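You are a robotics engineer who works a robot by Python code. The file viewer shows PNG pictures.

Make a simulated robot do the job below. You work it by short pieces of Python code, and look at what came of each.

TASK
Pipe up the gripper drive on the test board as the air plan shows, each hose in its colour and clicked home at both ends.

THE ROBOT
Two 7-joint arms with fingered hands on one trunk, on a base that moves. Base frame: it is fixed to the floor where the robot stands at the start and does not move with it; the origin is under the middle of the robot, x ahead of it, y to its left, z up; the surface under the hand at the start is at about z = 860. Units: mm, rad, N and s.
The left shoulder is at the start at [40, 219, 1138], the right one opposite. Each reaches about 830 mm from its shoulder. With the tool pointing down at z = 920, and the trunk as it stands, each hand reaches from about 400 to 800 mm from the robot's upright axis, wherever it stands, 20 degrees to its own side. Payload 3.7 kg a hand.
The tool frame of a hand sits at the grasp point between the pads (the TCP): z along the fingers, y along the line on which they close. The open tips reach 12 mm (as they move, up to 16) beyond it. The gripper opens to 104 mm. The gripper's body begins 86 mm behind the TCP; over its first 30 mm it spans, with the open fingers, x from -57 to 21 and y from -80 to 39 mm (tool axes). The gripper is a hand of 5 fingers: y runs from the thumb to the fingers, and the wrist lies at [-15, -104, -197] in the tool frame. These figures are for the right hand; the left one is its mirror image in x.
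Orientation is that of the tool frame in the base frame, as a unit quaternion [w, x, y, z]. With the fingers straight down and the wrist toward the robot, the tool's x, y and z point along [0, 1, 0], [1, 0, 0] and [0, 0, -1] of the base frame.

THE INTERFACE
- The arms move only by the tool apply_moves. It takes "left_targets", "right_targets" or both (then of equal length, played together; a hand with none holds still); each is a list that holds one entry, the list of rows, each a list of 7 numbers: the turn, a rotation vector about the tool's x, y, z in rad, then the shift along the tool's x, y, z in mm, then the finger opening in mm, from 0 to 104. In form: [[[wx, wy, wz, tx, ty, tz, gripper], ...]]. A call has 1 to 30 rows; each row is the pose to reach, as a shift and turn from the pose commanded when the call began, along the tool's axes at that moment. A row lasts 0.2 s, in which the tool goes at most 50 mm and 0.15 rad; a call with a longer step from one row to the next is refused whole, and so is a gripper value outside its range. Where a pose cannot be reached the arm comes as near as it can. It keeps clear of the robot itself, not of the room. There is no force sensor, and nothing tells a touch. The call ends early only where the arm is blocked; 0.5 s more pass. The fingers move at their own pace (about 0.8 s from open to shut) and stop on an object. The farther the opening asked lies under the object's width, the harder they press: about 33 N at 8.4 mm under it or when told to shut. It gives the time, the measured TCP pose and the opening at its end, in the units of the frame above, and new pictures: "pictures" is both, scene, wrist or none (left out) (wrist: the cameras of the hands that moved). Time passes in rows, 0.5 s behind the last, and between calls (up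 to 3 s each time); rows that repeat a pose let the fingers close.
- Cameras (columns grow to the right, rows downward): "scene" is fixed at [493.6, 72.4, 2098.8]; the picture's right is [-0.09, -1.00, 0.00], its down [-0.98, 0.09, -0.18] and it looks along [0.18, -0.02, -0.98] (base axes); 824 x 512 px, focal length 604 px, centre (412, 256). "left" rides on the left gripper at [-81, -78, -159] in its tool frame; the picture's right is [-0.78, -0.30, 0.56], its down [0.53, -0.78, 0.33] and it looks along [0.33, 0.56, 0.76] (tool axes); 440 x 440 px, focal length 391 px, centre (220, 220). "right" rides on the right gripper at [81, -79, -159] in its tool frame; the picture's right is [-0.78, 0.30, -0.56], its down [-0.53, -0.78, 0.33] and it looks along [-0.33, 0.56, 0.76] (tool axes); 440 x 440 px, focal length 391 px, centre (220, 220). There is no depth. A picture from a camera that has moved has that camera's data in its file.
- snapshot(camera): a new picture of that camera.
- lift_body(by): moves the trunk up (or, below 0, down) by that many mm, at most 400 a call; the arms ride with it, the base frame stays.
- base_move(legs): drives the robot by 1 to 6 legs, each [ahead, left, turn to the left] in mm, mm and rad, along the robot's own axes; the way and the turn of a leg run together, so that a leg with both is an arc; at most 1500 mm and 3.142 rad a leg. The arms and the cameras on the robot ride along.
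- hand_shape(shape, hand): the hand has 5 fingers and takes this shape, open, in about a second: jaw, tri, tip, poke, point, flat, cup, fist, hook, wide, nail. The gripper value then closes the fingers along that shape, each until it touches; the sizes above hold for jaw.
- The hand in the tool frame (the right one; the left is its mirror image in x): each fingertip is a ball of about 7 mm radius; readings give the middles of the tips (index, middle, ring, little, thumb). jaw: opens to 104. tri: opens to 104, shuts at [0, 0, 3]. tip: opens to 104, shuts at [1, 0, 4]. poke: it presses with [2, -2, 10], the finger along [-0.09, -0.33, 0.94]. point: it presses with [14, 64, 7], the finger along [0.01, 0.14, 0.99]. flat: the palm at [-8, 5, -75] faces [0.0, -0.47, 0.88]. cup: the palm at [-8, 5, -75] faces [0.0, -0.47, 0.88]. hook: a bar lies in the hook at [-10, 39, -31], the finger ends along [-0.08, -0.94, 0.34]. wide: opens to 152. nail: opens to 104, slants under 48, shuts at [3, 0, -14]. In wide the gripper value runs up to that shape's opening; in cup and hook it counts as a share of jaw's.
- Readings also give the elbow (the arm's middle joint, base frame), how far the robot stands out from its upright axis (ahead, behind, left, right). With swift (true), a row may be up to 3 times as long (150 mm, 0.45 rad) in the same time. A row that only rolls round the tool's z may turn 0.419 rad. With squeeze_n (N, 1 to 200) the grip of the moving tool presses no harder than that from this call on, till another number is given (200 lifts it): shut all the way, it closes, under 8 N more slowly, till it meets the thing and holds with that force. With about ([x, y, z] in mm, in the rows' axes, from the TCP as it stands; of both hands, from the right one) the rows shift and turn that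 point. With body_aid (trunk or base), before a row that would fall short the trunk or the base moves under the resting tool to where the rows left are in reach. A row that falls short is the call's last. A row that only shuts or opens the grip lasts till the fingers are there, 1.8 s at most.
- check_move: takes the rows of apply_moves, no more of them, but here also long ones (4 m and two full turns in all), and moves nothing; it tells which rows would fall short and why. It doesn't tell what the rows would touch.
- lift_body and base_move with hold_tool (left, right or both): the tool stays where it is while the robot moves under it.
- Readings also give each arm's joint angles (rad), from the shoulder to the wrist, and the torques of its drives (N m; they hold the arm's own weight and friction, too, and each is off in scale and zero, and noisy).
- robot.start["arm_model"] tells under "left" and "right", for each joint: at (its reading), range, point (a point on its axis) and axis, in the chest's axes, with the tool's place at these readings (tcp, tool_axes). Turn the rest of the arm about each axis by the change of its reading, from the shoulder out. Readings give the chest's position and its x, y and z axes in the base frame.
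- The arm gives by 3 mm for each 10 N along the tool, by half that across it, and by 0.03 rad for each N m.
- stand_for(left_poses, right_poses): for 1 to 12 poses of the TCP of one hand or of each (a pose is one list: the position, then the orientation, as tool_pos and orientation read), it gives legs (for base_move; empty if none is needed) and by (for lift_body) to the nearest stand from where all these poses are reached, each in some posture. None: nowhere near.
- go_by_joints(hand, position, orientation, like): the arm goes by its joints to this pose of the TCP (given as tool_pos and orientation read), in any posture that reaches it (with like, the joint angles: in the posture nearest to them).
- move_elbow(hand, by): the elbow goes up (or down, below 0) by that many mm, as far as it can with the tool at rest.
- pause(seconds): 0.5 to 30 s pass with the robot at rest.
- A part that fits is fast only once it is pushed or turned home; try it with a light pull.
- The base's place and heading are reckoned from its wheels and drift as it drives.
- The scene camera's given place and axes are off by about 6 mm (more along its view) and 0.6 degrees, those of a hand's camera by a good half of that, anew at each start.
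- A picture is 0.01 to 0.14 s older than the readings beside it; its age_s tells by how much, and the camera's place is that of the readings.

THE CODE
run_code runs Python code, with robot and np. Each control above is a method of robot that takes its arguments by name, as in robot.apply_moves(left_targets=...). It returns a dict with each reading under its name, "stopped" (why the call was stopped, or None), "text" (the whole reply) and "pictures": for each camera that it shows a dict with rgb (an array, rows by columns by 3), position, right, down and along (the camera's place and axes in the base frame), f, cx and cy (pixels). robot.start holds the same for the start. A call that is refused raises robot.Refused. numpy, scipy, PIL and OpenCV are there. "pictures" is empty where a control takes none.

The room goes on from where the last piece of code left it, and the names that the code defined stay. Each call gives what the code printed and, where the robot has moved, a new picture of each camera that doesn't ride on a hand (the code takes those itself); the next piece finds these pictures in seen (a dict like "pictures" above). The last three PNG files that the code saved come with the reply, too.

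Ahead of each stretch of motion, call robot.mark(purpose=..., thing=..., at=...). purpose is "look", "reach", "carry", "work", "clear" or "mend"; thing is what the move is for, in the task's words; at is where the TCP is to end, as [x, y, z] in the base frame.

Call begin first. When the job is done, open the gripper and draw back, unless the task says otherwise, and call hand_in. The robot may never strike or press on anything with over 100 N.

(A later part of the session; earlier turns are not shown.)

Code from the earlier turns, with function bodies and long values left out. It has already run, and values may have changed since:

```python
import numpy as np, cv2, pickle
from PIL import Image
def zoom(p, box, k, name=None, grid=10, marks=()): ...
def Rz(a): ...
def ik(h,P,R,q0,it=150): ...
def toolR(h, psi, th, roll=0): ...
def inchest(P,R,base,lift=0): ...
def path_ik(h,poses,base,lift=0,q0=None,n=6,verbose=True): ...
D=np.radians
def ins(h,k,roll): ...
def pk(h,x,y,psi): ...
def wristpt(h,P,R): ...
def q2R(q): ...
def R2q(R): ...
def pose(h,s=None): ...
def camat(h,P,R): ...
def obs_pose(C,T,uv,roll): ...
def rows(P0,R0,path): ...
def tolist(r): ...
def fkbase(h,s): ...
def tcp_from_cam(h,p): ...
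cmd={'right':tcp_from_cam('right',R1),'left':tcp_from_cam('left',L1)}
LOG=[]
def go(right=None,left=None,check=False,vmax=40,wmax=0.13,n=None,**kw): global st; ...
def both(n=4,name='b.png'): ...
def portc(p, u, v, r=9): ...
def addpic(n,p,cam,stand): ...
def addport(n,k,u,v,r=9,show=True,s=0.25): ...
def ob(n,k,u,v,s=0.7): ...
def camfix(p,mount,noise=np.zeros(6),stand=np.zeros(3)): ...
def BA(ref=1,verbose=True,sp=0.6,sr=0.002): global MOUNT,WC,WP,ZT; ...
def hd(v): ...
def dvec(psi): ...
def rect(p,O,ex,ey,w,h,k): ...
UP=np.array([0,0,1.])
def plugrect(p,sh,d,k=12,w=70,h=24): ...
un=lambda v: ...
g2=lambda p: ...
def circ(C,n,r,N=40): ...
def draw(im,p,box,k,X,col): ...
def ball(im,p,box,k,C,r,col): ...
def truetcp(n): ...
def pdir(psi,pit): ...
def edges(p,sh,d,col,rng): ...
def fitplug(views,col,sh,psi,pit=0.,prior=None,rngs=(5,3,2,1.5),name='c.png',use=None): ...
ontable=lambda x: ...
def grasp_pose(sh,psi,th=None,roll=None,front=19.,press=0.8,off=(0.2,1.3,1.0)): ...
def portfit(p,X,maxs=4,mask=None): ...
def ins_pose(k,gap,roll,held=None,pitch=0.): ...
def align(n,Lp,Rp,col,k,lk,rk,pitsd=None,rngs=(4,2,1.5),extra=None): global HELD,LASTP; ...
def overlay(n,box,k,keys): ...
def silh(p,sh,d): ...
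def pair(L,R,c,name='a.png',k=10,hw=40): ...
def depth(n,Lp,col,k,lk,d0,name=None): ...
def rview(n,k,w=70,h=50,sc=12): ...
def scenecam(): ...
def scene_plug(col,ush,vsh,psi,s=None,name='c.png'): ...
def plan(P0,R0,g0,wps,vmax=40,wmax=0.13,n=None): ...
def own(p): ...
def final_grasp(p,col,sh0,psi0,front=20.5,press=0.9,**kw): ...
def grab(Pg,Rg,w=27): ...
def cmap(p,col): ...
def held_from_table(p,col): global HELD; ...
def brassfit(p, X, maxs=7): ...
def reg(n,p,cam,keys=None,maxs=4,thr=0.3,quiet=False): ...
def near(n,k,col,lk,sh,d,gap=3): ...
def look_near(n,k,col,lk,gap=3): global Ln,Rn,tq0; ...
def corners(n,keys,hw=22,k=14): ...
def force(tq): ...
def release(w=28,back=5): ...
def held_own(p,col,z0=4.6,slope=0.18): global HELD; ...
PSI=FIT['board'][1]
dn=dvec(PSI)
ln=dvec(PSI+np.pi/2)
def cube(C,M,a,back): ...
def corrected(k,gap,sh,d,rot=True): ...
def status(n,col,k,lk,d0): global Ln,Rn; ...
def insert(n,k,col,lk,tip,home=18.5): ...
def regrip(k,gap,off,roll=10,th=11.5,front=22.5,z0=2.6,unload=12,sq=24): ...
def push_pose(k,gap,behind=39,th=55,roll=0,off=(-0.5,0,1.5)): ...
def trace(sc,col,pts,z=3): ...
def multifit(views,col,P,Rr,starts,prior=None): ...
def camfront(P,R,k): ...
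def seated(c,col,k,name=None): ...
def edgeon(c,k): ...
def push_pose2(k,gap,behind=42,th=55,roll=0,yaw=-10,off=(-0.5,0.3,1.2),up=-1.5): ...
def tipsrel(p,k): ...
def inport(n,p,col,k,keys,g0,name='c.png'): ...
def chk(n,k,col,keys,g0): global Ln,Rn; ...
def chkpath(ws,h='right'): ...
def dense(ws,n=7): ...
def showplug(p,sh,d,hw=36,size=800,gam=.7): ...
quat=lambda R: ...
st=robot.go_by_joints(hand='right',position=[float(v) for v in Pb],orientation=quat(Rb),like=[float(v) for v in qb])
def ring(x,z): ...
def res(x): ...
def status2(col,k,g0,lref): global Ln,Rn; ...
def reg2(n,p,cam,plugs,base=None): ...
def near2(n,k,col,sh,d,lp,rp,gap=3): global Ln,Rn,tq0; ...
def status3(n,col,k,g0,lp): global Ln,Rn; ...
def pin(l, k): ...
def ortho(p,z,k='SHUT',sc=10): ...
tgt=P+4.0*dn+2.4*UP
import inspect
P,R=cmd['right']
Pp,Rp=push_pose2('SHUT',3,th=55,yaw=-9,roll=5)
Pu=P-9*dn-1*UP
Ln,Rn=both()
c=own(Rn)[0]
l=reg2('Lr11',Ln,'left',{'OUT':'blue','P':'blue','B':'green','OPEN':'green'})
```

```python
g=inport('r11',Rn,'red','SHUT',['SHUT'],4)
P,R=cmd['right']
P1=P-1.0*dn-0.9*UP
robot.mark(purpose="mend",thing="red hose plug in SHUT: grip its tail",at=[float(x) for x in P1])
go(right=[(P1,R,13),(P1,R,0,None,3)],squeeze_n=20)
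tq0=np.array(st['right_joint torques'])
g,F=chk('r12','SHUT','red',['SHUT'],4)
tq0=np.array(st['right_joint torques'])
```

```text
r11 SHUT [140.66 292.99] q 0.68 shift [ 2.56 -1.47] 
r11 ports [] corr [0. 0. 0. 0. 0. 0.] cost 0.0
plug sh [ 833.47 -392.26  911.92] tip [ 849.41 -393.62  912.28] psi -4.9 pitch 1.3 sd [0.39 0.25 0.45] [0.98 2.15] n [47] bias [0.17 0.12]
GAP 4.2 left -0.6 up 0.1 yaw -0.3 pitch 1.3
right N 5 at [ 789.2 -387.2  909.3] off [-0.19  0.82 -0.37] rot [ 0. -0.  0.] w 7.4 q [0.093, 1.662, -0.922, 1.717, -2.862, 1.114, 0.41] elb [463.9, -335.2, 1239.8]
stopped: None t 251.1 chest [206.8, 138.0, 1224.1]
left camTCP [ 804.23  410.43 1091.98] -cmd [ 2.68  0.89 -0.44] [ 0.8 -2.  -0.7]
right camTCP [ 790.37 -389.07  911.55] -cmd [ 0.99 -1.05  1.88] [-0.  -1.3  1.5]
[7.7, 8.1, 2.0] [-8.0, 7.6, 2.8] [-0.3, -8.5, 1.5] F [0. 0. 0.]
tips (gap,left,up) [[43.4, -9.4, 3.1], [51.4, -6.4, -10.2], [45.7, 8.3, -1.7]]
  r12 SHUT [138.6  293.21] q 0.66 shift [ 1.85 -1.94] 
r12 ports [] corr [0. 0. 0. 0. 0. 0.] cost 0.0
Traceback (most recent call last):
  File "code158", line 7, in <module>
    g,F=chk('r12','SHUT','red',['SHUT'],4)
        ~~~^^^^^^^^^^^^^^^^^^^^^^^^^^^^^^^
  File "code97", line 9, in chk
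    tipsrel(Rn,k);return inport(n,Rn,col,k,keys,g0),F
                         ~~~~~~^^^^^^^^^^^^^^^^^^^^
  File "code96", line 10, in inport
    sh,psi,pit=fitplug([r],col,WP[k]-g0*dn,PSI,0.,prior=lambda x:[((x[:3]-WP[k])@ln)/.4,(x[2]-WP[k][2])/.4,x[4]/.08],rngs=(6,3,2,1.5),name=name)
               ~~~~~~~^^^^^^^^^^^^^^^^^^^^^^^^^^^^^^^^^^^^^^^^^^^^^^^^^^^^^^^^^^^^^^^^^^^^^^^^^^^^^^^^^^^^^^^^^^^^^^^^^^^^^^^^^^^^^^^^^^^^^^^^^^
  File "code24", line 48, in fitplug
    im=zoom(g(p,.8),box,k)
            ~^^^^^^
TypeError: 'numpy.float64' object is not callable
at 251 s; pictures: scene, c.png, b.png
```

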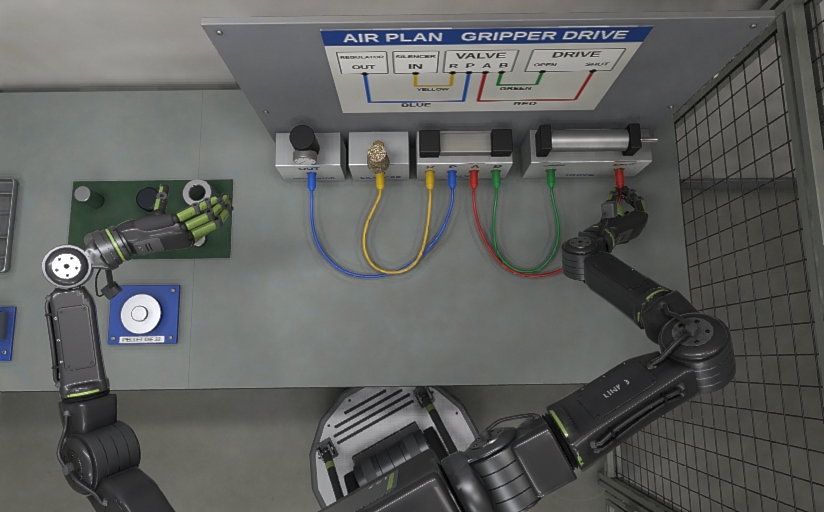

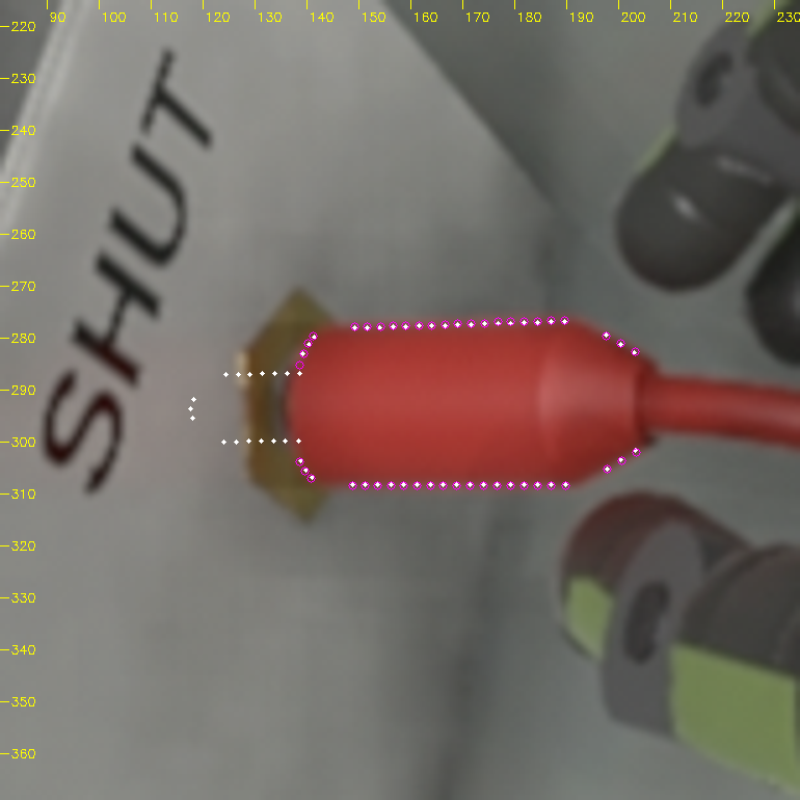

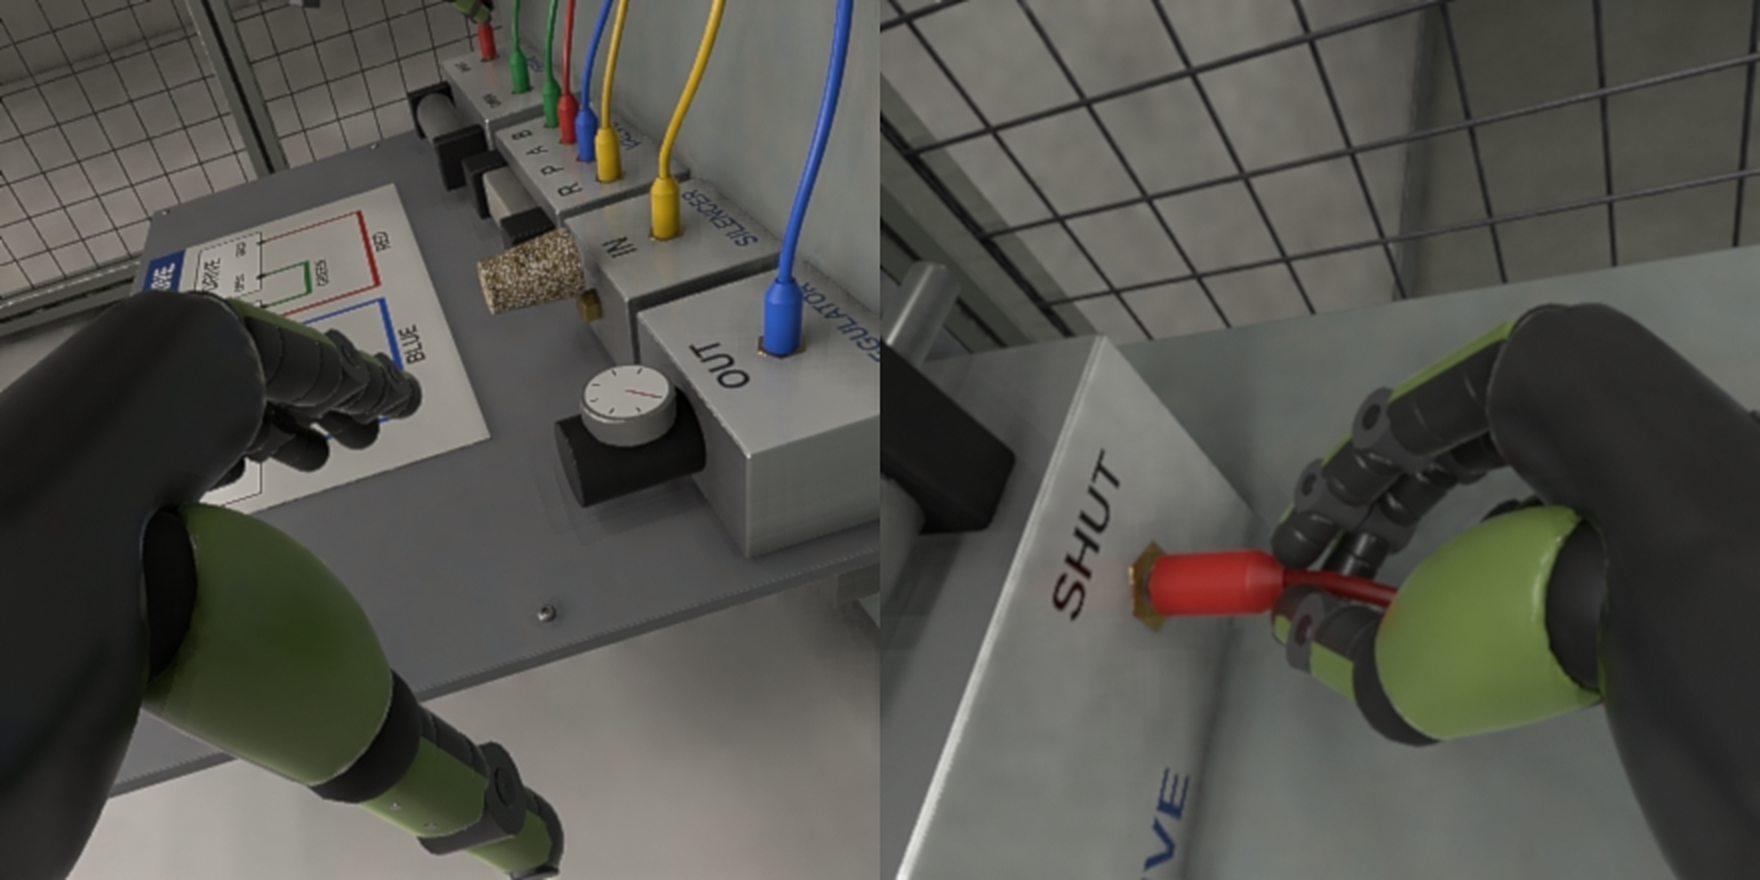

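```python
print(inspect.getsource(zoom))
def g(p,gam=0.8):
    a=p['rgb'] if isinstance(p,dict) else p
    return (255*(np.asarray(a)/255.)**gam).astype(np.uint8)
P,R=cmd['right'];Pg=P.copy()
tgt=P+20*dn+5.0*UP+0.3*ln
robot.mark(purpose="work",thing="red hose plug: press home in SHUT",at=[float(x) for x in tgt])
go(right=[(P+6*dn+0.8*UP,R,0,3),(tgt,R,0,3)],squeeze_n=25)
Ln,Rn=both();F=force(tq0);print('F',F.round(1));tipsrel(Rn,'SHUT')
Image.fromarray(showplug(own(Rn)[0],WP['SHUT'],pdir(PSI,D(1)),hw=60)).save('a.png')
try: gp=inport('r13',Rn,'red','SHUT',['SHUT'],1)
except Exception as e: print('fit',e)
```

```text
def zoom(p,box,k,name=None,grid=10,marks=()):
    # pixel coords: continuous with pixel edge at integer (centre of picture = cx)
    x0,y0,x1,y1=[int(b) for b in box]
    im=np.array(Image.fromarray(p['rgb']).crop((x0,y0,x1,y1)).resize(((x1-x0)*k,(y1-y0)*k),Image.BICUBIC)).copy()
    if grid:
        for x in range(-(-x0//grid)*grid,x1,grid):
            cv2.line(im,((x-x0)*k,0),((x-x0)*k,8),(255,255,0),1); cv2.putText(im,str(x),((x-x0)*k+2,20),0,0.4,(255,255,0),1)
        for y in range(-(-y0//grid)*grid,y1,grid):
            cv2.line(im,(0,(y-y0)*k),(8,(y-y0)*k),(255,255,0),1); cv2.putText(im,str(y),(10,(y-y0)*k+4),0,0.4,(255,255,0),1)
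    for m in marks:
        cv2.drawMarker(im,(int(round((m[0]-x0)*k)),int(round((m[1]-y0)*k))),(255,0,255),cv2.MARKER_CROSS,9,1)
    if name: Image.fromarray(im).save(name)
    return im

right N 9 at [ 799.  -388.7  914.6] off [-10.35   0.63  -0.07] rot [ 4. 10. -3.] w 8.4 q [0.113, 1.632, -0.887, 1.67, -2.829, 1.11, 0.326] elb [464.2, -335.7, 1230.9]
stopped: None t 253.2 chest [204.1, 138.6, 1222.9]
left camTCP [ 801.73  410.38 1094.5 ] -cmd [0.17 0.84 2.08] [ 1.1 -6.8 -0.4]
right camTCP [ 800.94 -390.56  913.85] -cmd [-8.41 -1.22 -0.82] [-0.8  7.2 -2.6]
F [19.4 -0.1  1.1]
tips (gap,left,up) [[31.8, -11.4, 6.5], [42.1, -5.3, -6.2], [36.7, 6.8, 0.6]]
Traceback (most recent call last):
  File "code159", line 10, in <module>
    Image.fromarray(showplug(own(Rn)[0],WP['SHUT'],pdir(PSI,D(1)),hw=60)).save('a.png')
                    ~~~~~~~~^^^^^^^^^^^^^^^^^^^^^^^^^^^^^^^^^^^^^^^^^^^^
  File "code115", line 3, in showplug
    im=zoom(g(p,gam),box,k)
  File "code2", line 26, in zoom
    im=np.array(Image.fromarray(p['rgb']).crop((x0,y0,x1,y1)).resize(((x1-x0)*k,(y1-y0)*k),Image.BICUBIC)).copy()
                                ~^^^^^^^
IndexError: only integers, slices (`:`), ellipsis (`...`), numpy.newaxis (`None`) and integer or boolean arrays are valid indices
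at 253 s; pictures: scene, b.png
```

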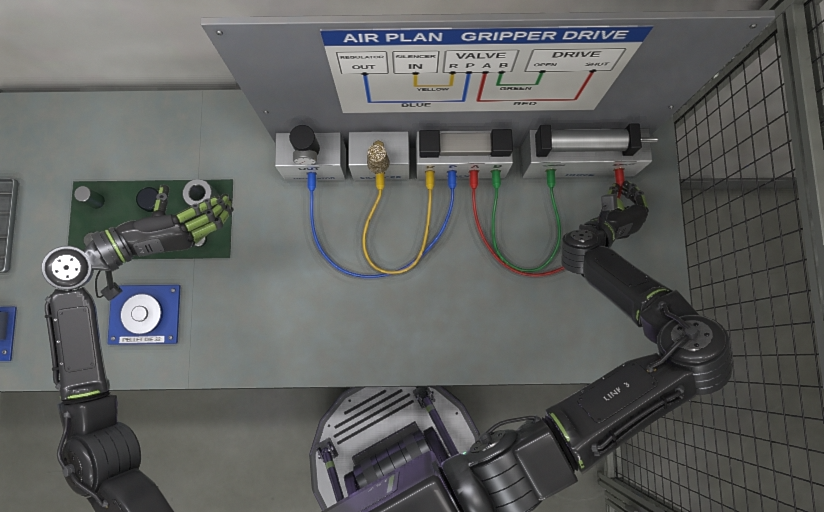

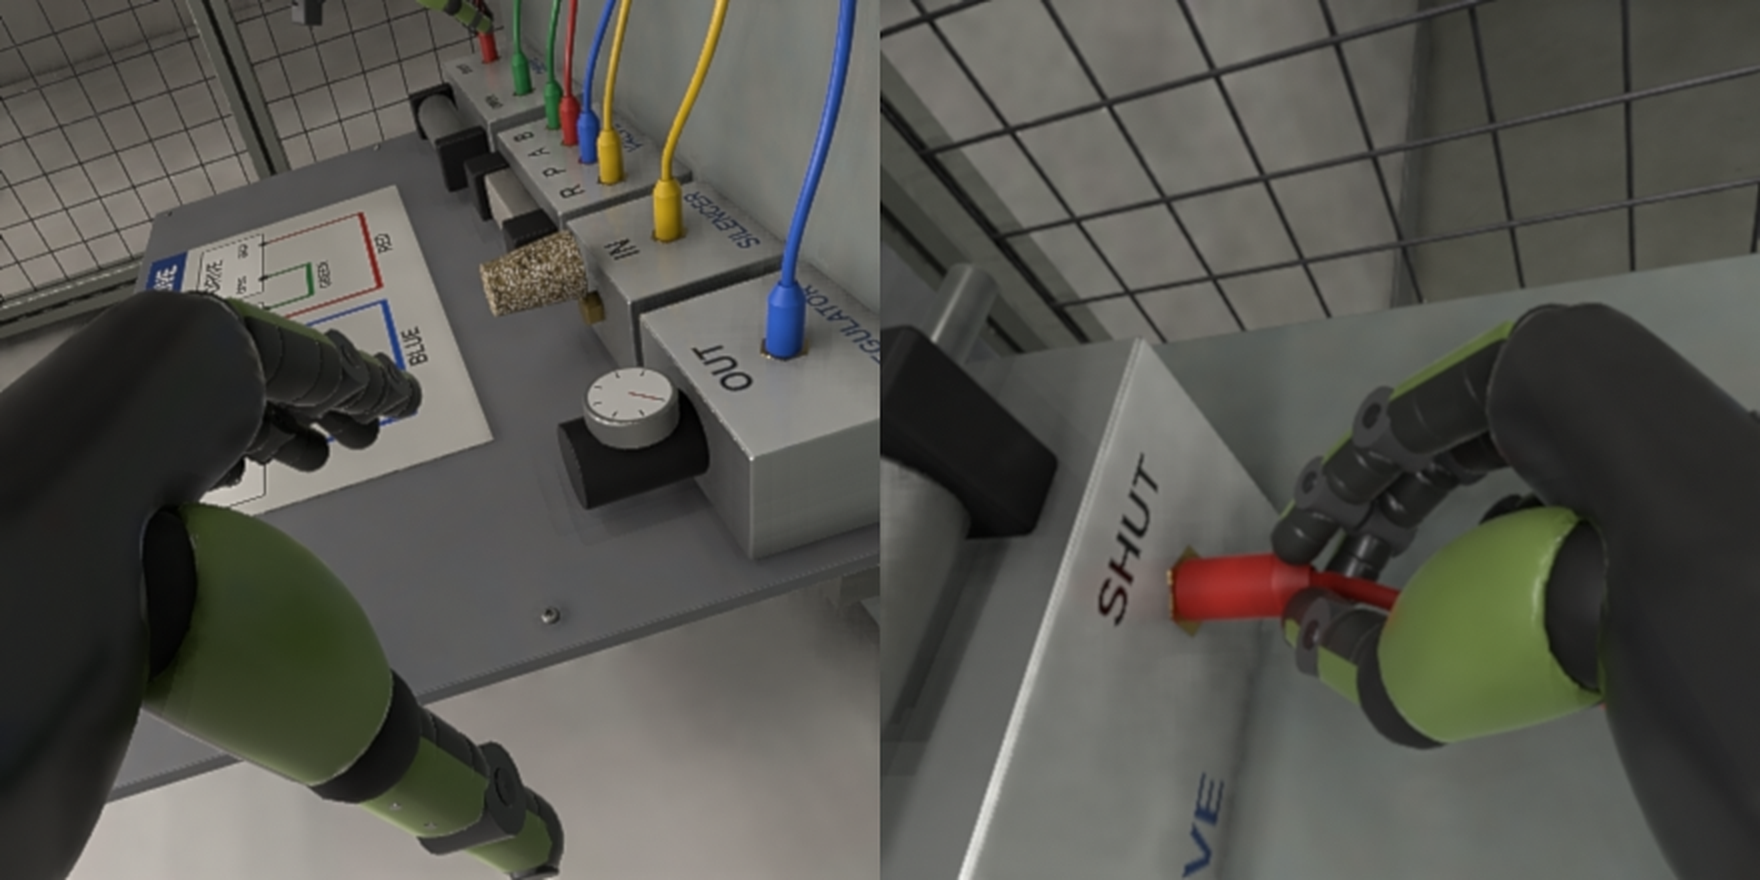

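```python
def g(p,gam=0.8):
    q=dict(p);q['rgb']=(255*(p['rgb']/255.)**gam).astype(np.uint8);return q
Image.fromarray(showplug(own(Rn)[0],WP['SHUT'],pdir(PSI,D(1)),hw=60)).save('a.png')
try: gp=inport('r13',Rn,'red','SHUT',['SHUT'],0.5)
except Exception as e: print('fit',e)
```

```text
r13 SHUT [156.63 295.29] q 0.59 shift [ 1.36 -2.22] 
r13 ports [] corr [0. 0. 0. 0. 0. 0.] cost 0.0
plug sh [ 839.71 -393.59  911.85] tip [ 855.67 -394.61  911.47] psi -3.7 pitch -1.3 sd [0.47 0.24 0.41] [1.59 3.41] n [39] bias [0.11 0.  ]
GAP -2.2 left -1.4 up 0.1 yaw 0.9 pitch -1.3
at 253 s; pictures: a.png, c.png
```

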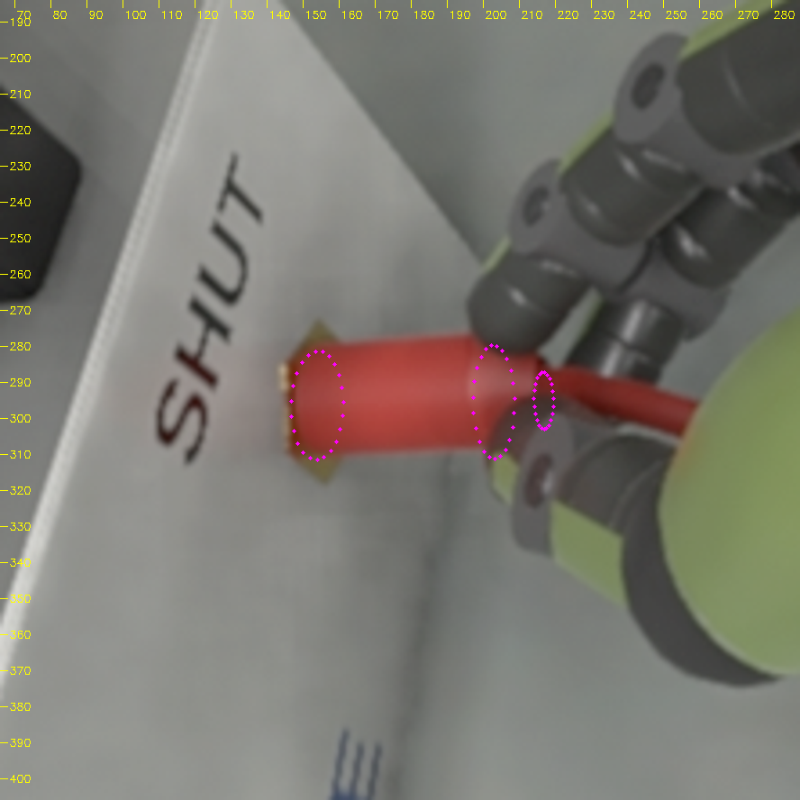

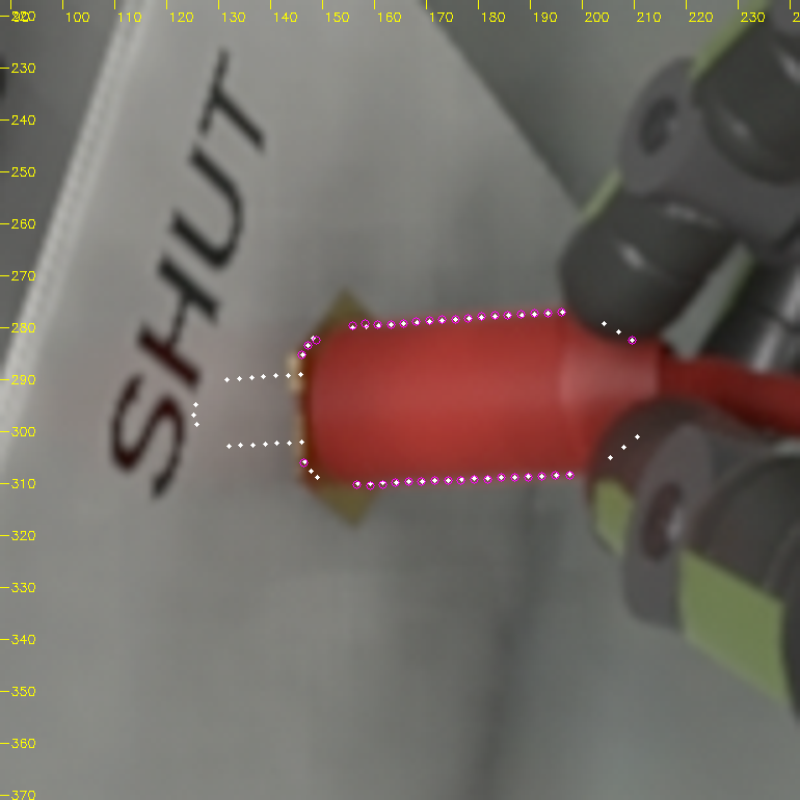

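```python
P,R=cmd['right']
tgt=Pg-3.5*dn+1.0*UP
robot.mark(purpose="work",thing="red hose plug in SHUT: light pull check",at=[float(x) for x in tgt])
go(right=[(Pg+5*dn+1.5*UP,R,0,7),(tgt,R,0,3)],squeeze_n=22)
Ln,Rn=both();F=force(tq0);print('F',F.round(1));tipsrel(Rn,'SHUT')
Image.fromarray(showplug(own(Rn)[0],WP['SHUT'],pdir(PSI,D(1)),hw=60)).save('a.png')
try: gp=inport('r14',Rn,'red','SHUT',['SHUT'],0.5)
except Exception as e: print('fit',e)
```

```text
right N 7 at [ 789.3 -386.4  910.3] off [ 3.4   1.34 -0.37] rot [ 0. -3.  0.] w 5.0 q [0.089, 1.669, -0.925, 1.728, -2.866, 1.115, 0.421] elb [463.8, -335.5, 1239.1]
stopped: None t 255.1 chest [208.7, 138.0, 1223.3]
left camTCP [ 804.63  410.77 1093.48] -cmd [3.08 1.23 1.05] [-0.2 -3.9 -0.6]
right camTCP [ 788.83 -386.97  911.29] -cmd [2.93 0.77 0.61] [ 2.1 -2.9  3.8]
F [-7.1  0.9  2. ]
tips (gap,left,up) [[42.9, -8.6, 3.4], [52.1, -3.2, -10.8], [44.9, 9.1, 0.6]]
  r14 SHUT [138.89 291.59] q 0.59 shift [4.07 0.05] 
r14 ports [] corr [0. 0. 0. 0. 0. 0.] cost 0.0
plug sh [ 838.4  -392.07  911.86] tip [ 854.35 -393.01  912.75] psi -3.4 pitch 3.2 sd [0.61 0.22 0.38] [2.55 5.56] n [43] bias [0.25 0.  ]
GAP -0.7 left -0.0 up 0.1 yaw 1.2 pitch 3.2
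at 255 s; pictures: scene, b.png, a.png, c.png
```

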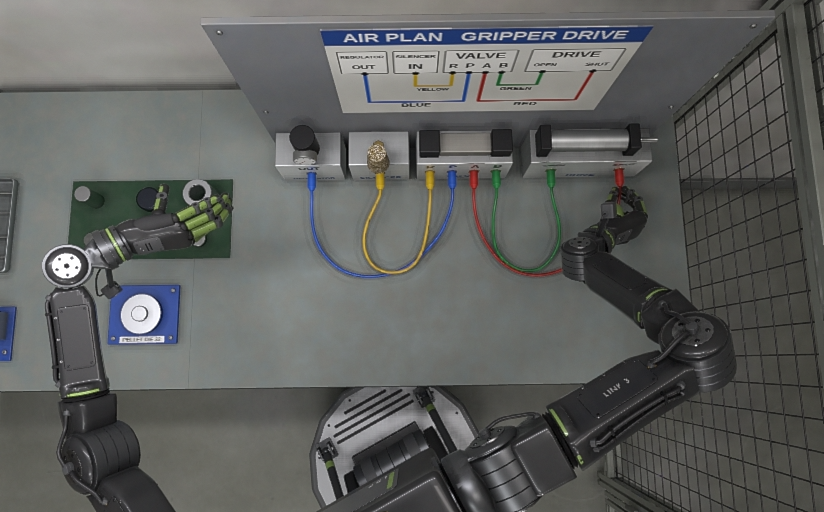

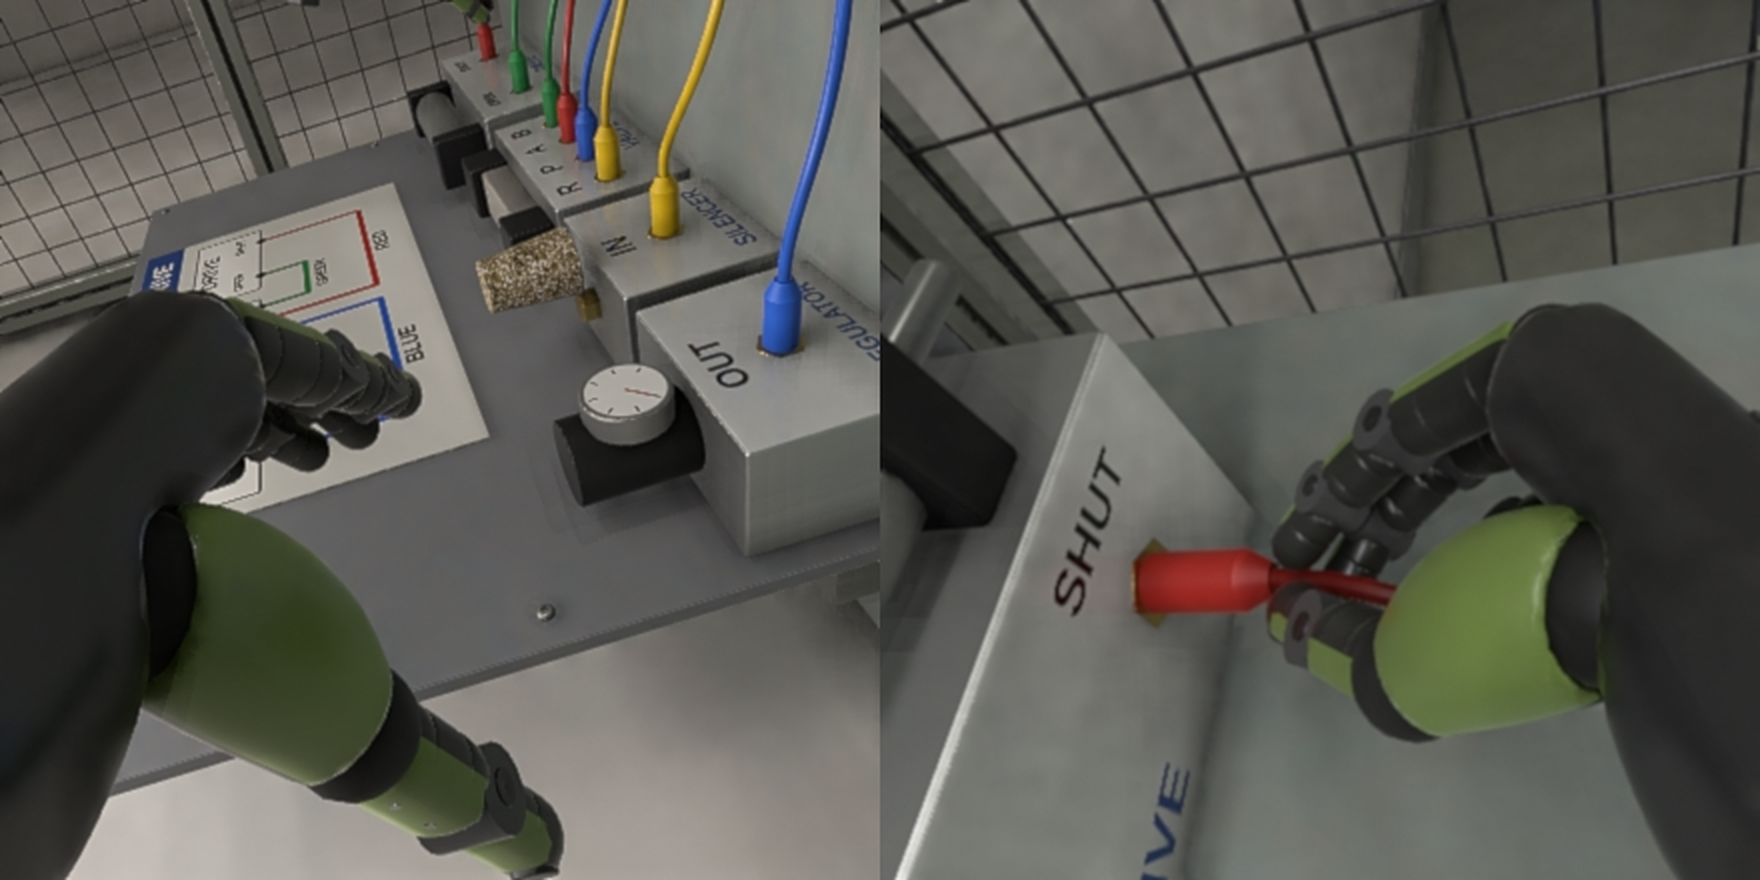

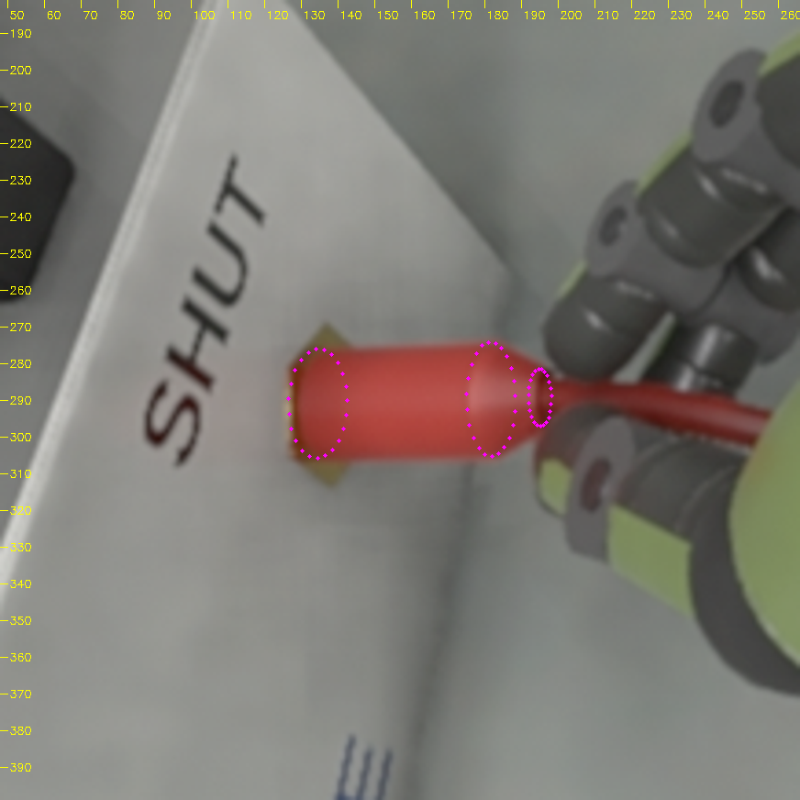

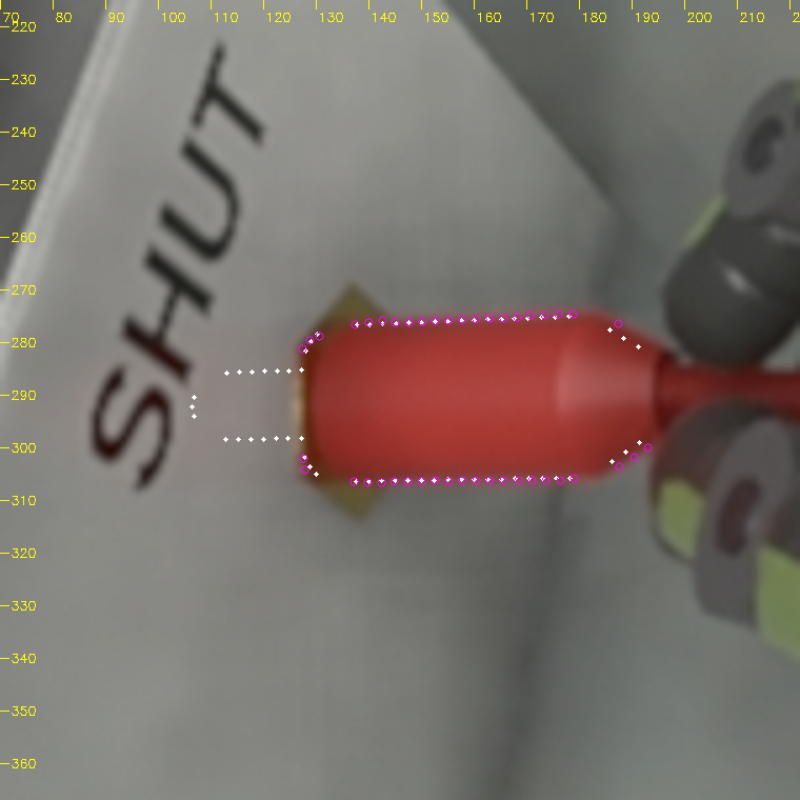

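```python
P,R=cmd['right']
R2=toolR('right',PSI+D(-9),D(45),D(5))
Pe=np.array([715.,-375,1030])
ws=[(P+3.5*dn,R,0,6),(P+3.5*dn,R,30,None,1.3)]
ws2=[(P-2*dn+38*UP,R,34,18),(Pe,R2,60)]
chkpath(dense([(P+3.5*dn,R),(P-2*dn+38*UP,R),(Pe,R2)]))
r=robot.check_move(right_targets=tolist(rows(*cmd['right'],[(p_,r_,30) for p_,r_ in dense([(P+3.5*dn,R),(P-2*dn+38*UP,R),(Pe,R2)])])))
if 'every row is in reach' in r['text']:
    robot.mark(purpose="clear",thing="red hose plug in SHUT",at=[float(x) for x in Pe])
    go(right=ws,n=3)
    go(right=ws2)
    Ln,Rn=both()
    sc=robot.snapshot(camera='scene')['pictures']['scene']
    zoom(sc,(265,120,665,300),4,'a.png',grid=0)
```

```text
every row is in reach
right N 3 at [ 787.6 -386.9  911.8] off [-1.79  1.12  1.13] rot [ 3.  1. -0.] w 28.4 q [0.091, 1.665, -0.92, 1.721, -2.861, 1.117, 0.41] elb [462.1, -336.5, 1240.6]
stopped: None t 256.6 chest [208.3, 138.7, 1225.2]
right N 7 at [ 715.8 -373.6 1027.7] off [ 0.8  1.4 -2.3] rot [ 2. -4. -4.] w 58.5 q [0.11, 2.229, -0.995, 2.121, -2.496, 0.932, 0.358] elb [419.7, -289.3, 1404.4]
stopped: None t 258.5 chest [207.9, 138.9, 1225.5]
left camTCP [ 804.09  410.42 1093.78] -cmd [2.54 0.88 1.36] [ 0.2 -4.3 -0.8]
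right camTCP [ 715.43 -375.49 1028.85] -cmd [ 0.43 -0.49 -1.15] [ 2.2 -4.2 -2.2]
at 258 s; pictures: scene, b.png, a.png
```

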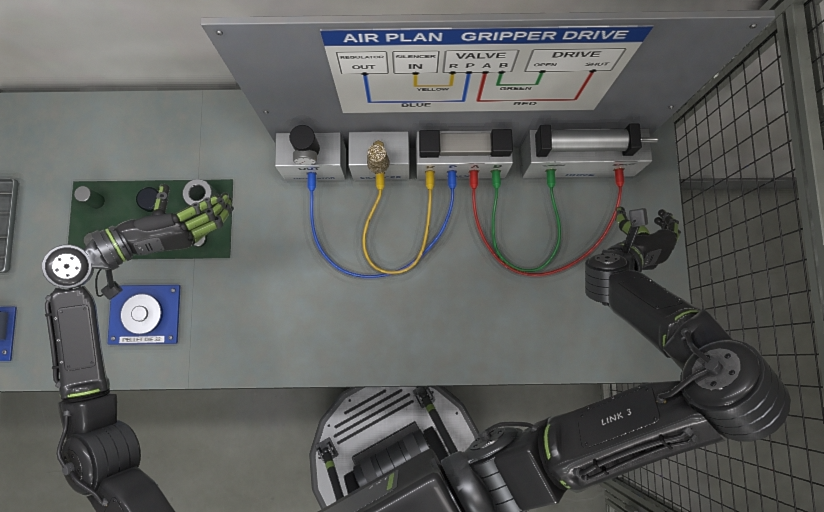

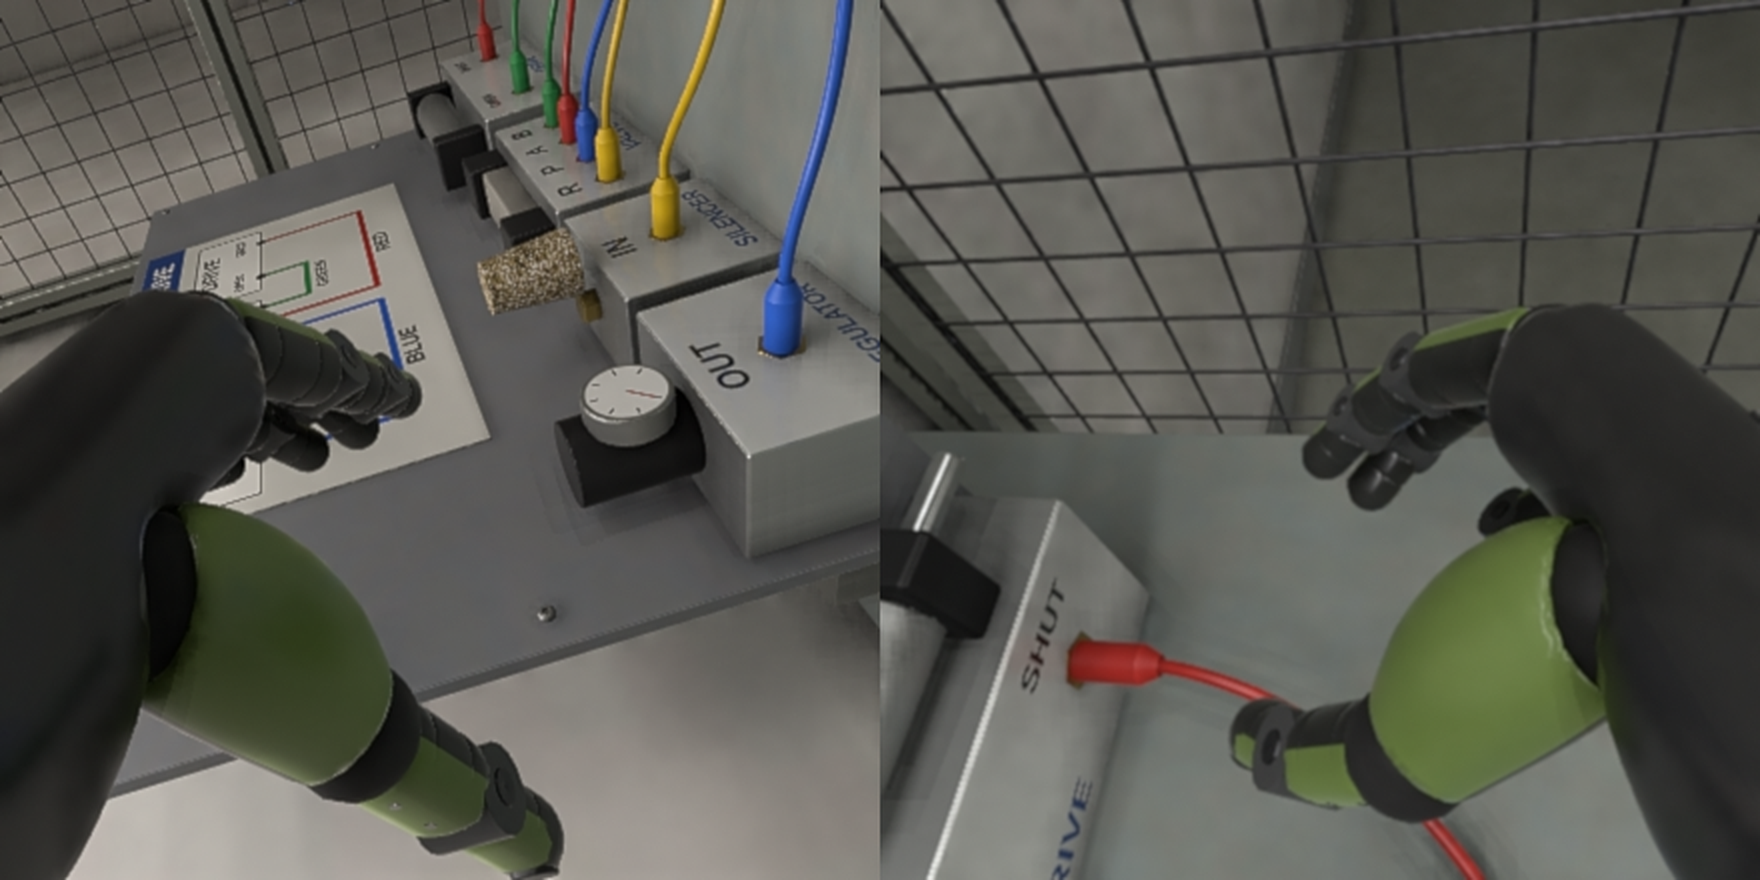

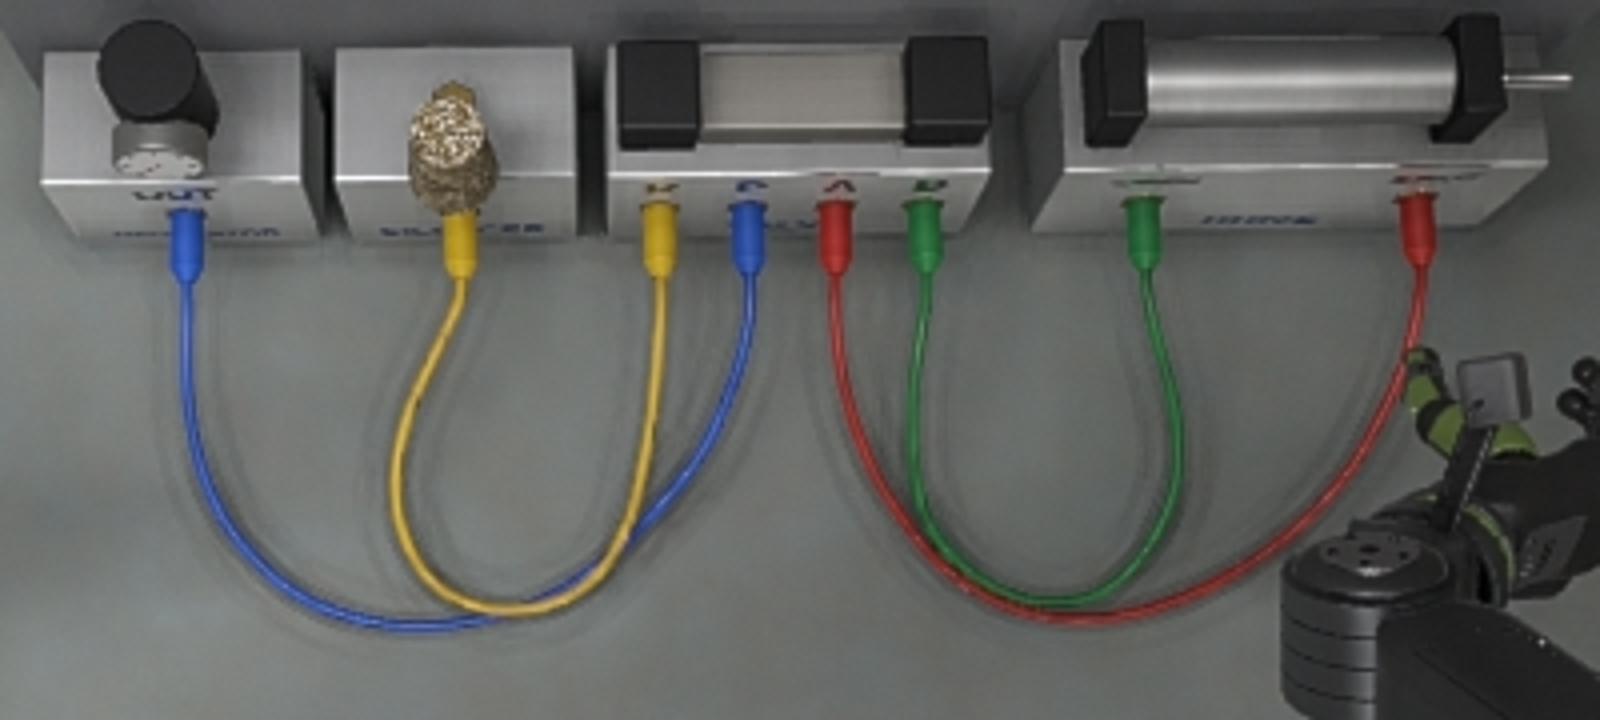

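```python
ims=[robot.snapshot(camera='left')['pictures']['left'] for _ in range(6)]
Lf=dict(ims[-1]);Lf['rgb']=np.mean([i['rgb'] for i in ims],0).astype(np.uint8)
zoom(g(Lf,.8),(225,0,425,200),6,'a.png',grid=0)
s0=robot.start['pictures']['scene'];s1=robot.snapshot(camera='scene')['pictures']['scene']
Image.fromarray(np.vstack([s0['rgb'],s1['rgb']])).resize((1236,1536),Image.BICUBIC).save('b.png')
l=reg2('Lfin',Ln,'left',{'OUT':'blue','IN':'yellow','R':'yellow','P':'blue','A':'red','B':'green','OPEN':'green','SHUT':'red'})
print(st['left_width'],st['right_width'])
```

```text
Lfin OUT shift [-2.08  0.64] mm [ 0.49 -0.61  1.78]
  Lfin IN shift [-2.18  1.16] mm [ 0.94 -0.52  2.7 ]
  Lfin R shift [-1.81  0.37] mm [ 0.05 -0.76  2.49]
  Lfin P shift [-1.44 -0.38] mm [-0.89 -0.93  1.9 ]
  Lfin A shift [-1.05 -0.04] mm [-0.37 -0.57  1.57]
  Lfin B shift [-1.66 -0.28] mm [-0.97 -1.    2.54]
  Lfin OPEN shift [-1.59 -0.06] mm [-0.76 -0.86  2.88]
  Lfin SHUT shift [-1.65 -0.08] mm [-0.98 -0.89  3.43]
Lfin corr [-0.47 -0.33 -1.06  1.79  1.52  1.87] cost 7.4
103.8 58.5
at 258 s; pictures: a.png, b.png
```

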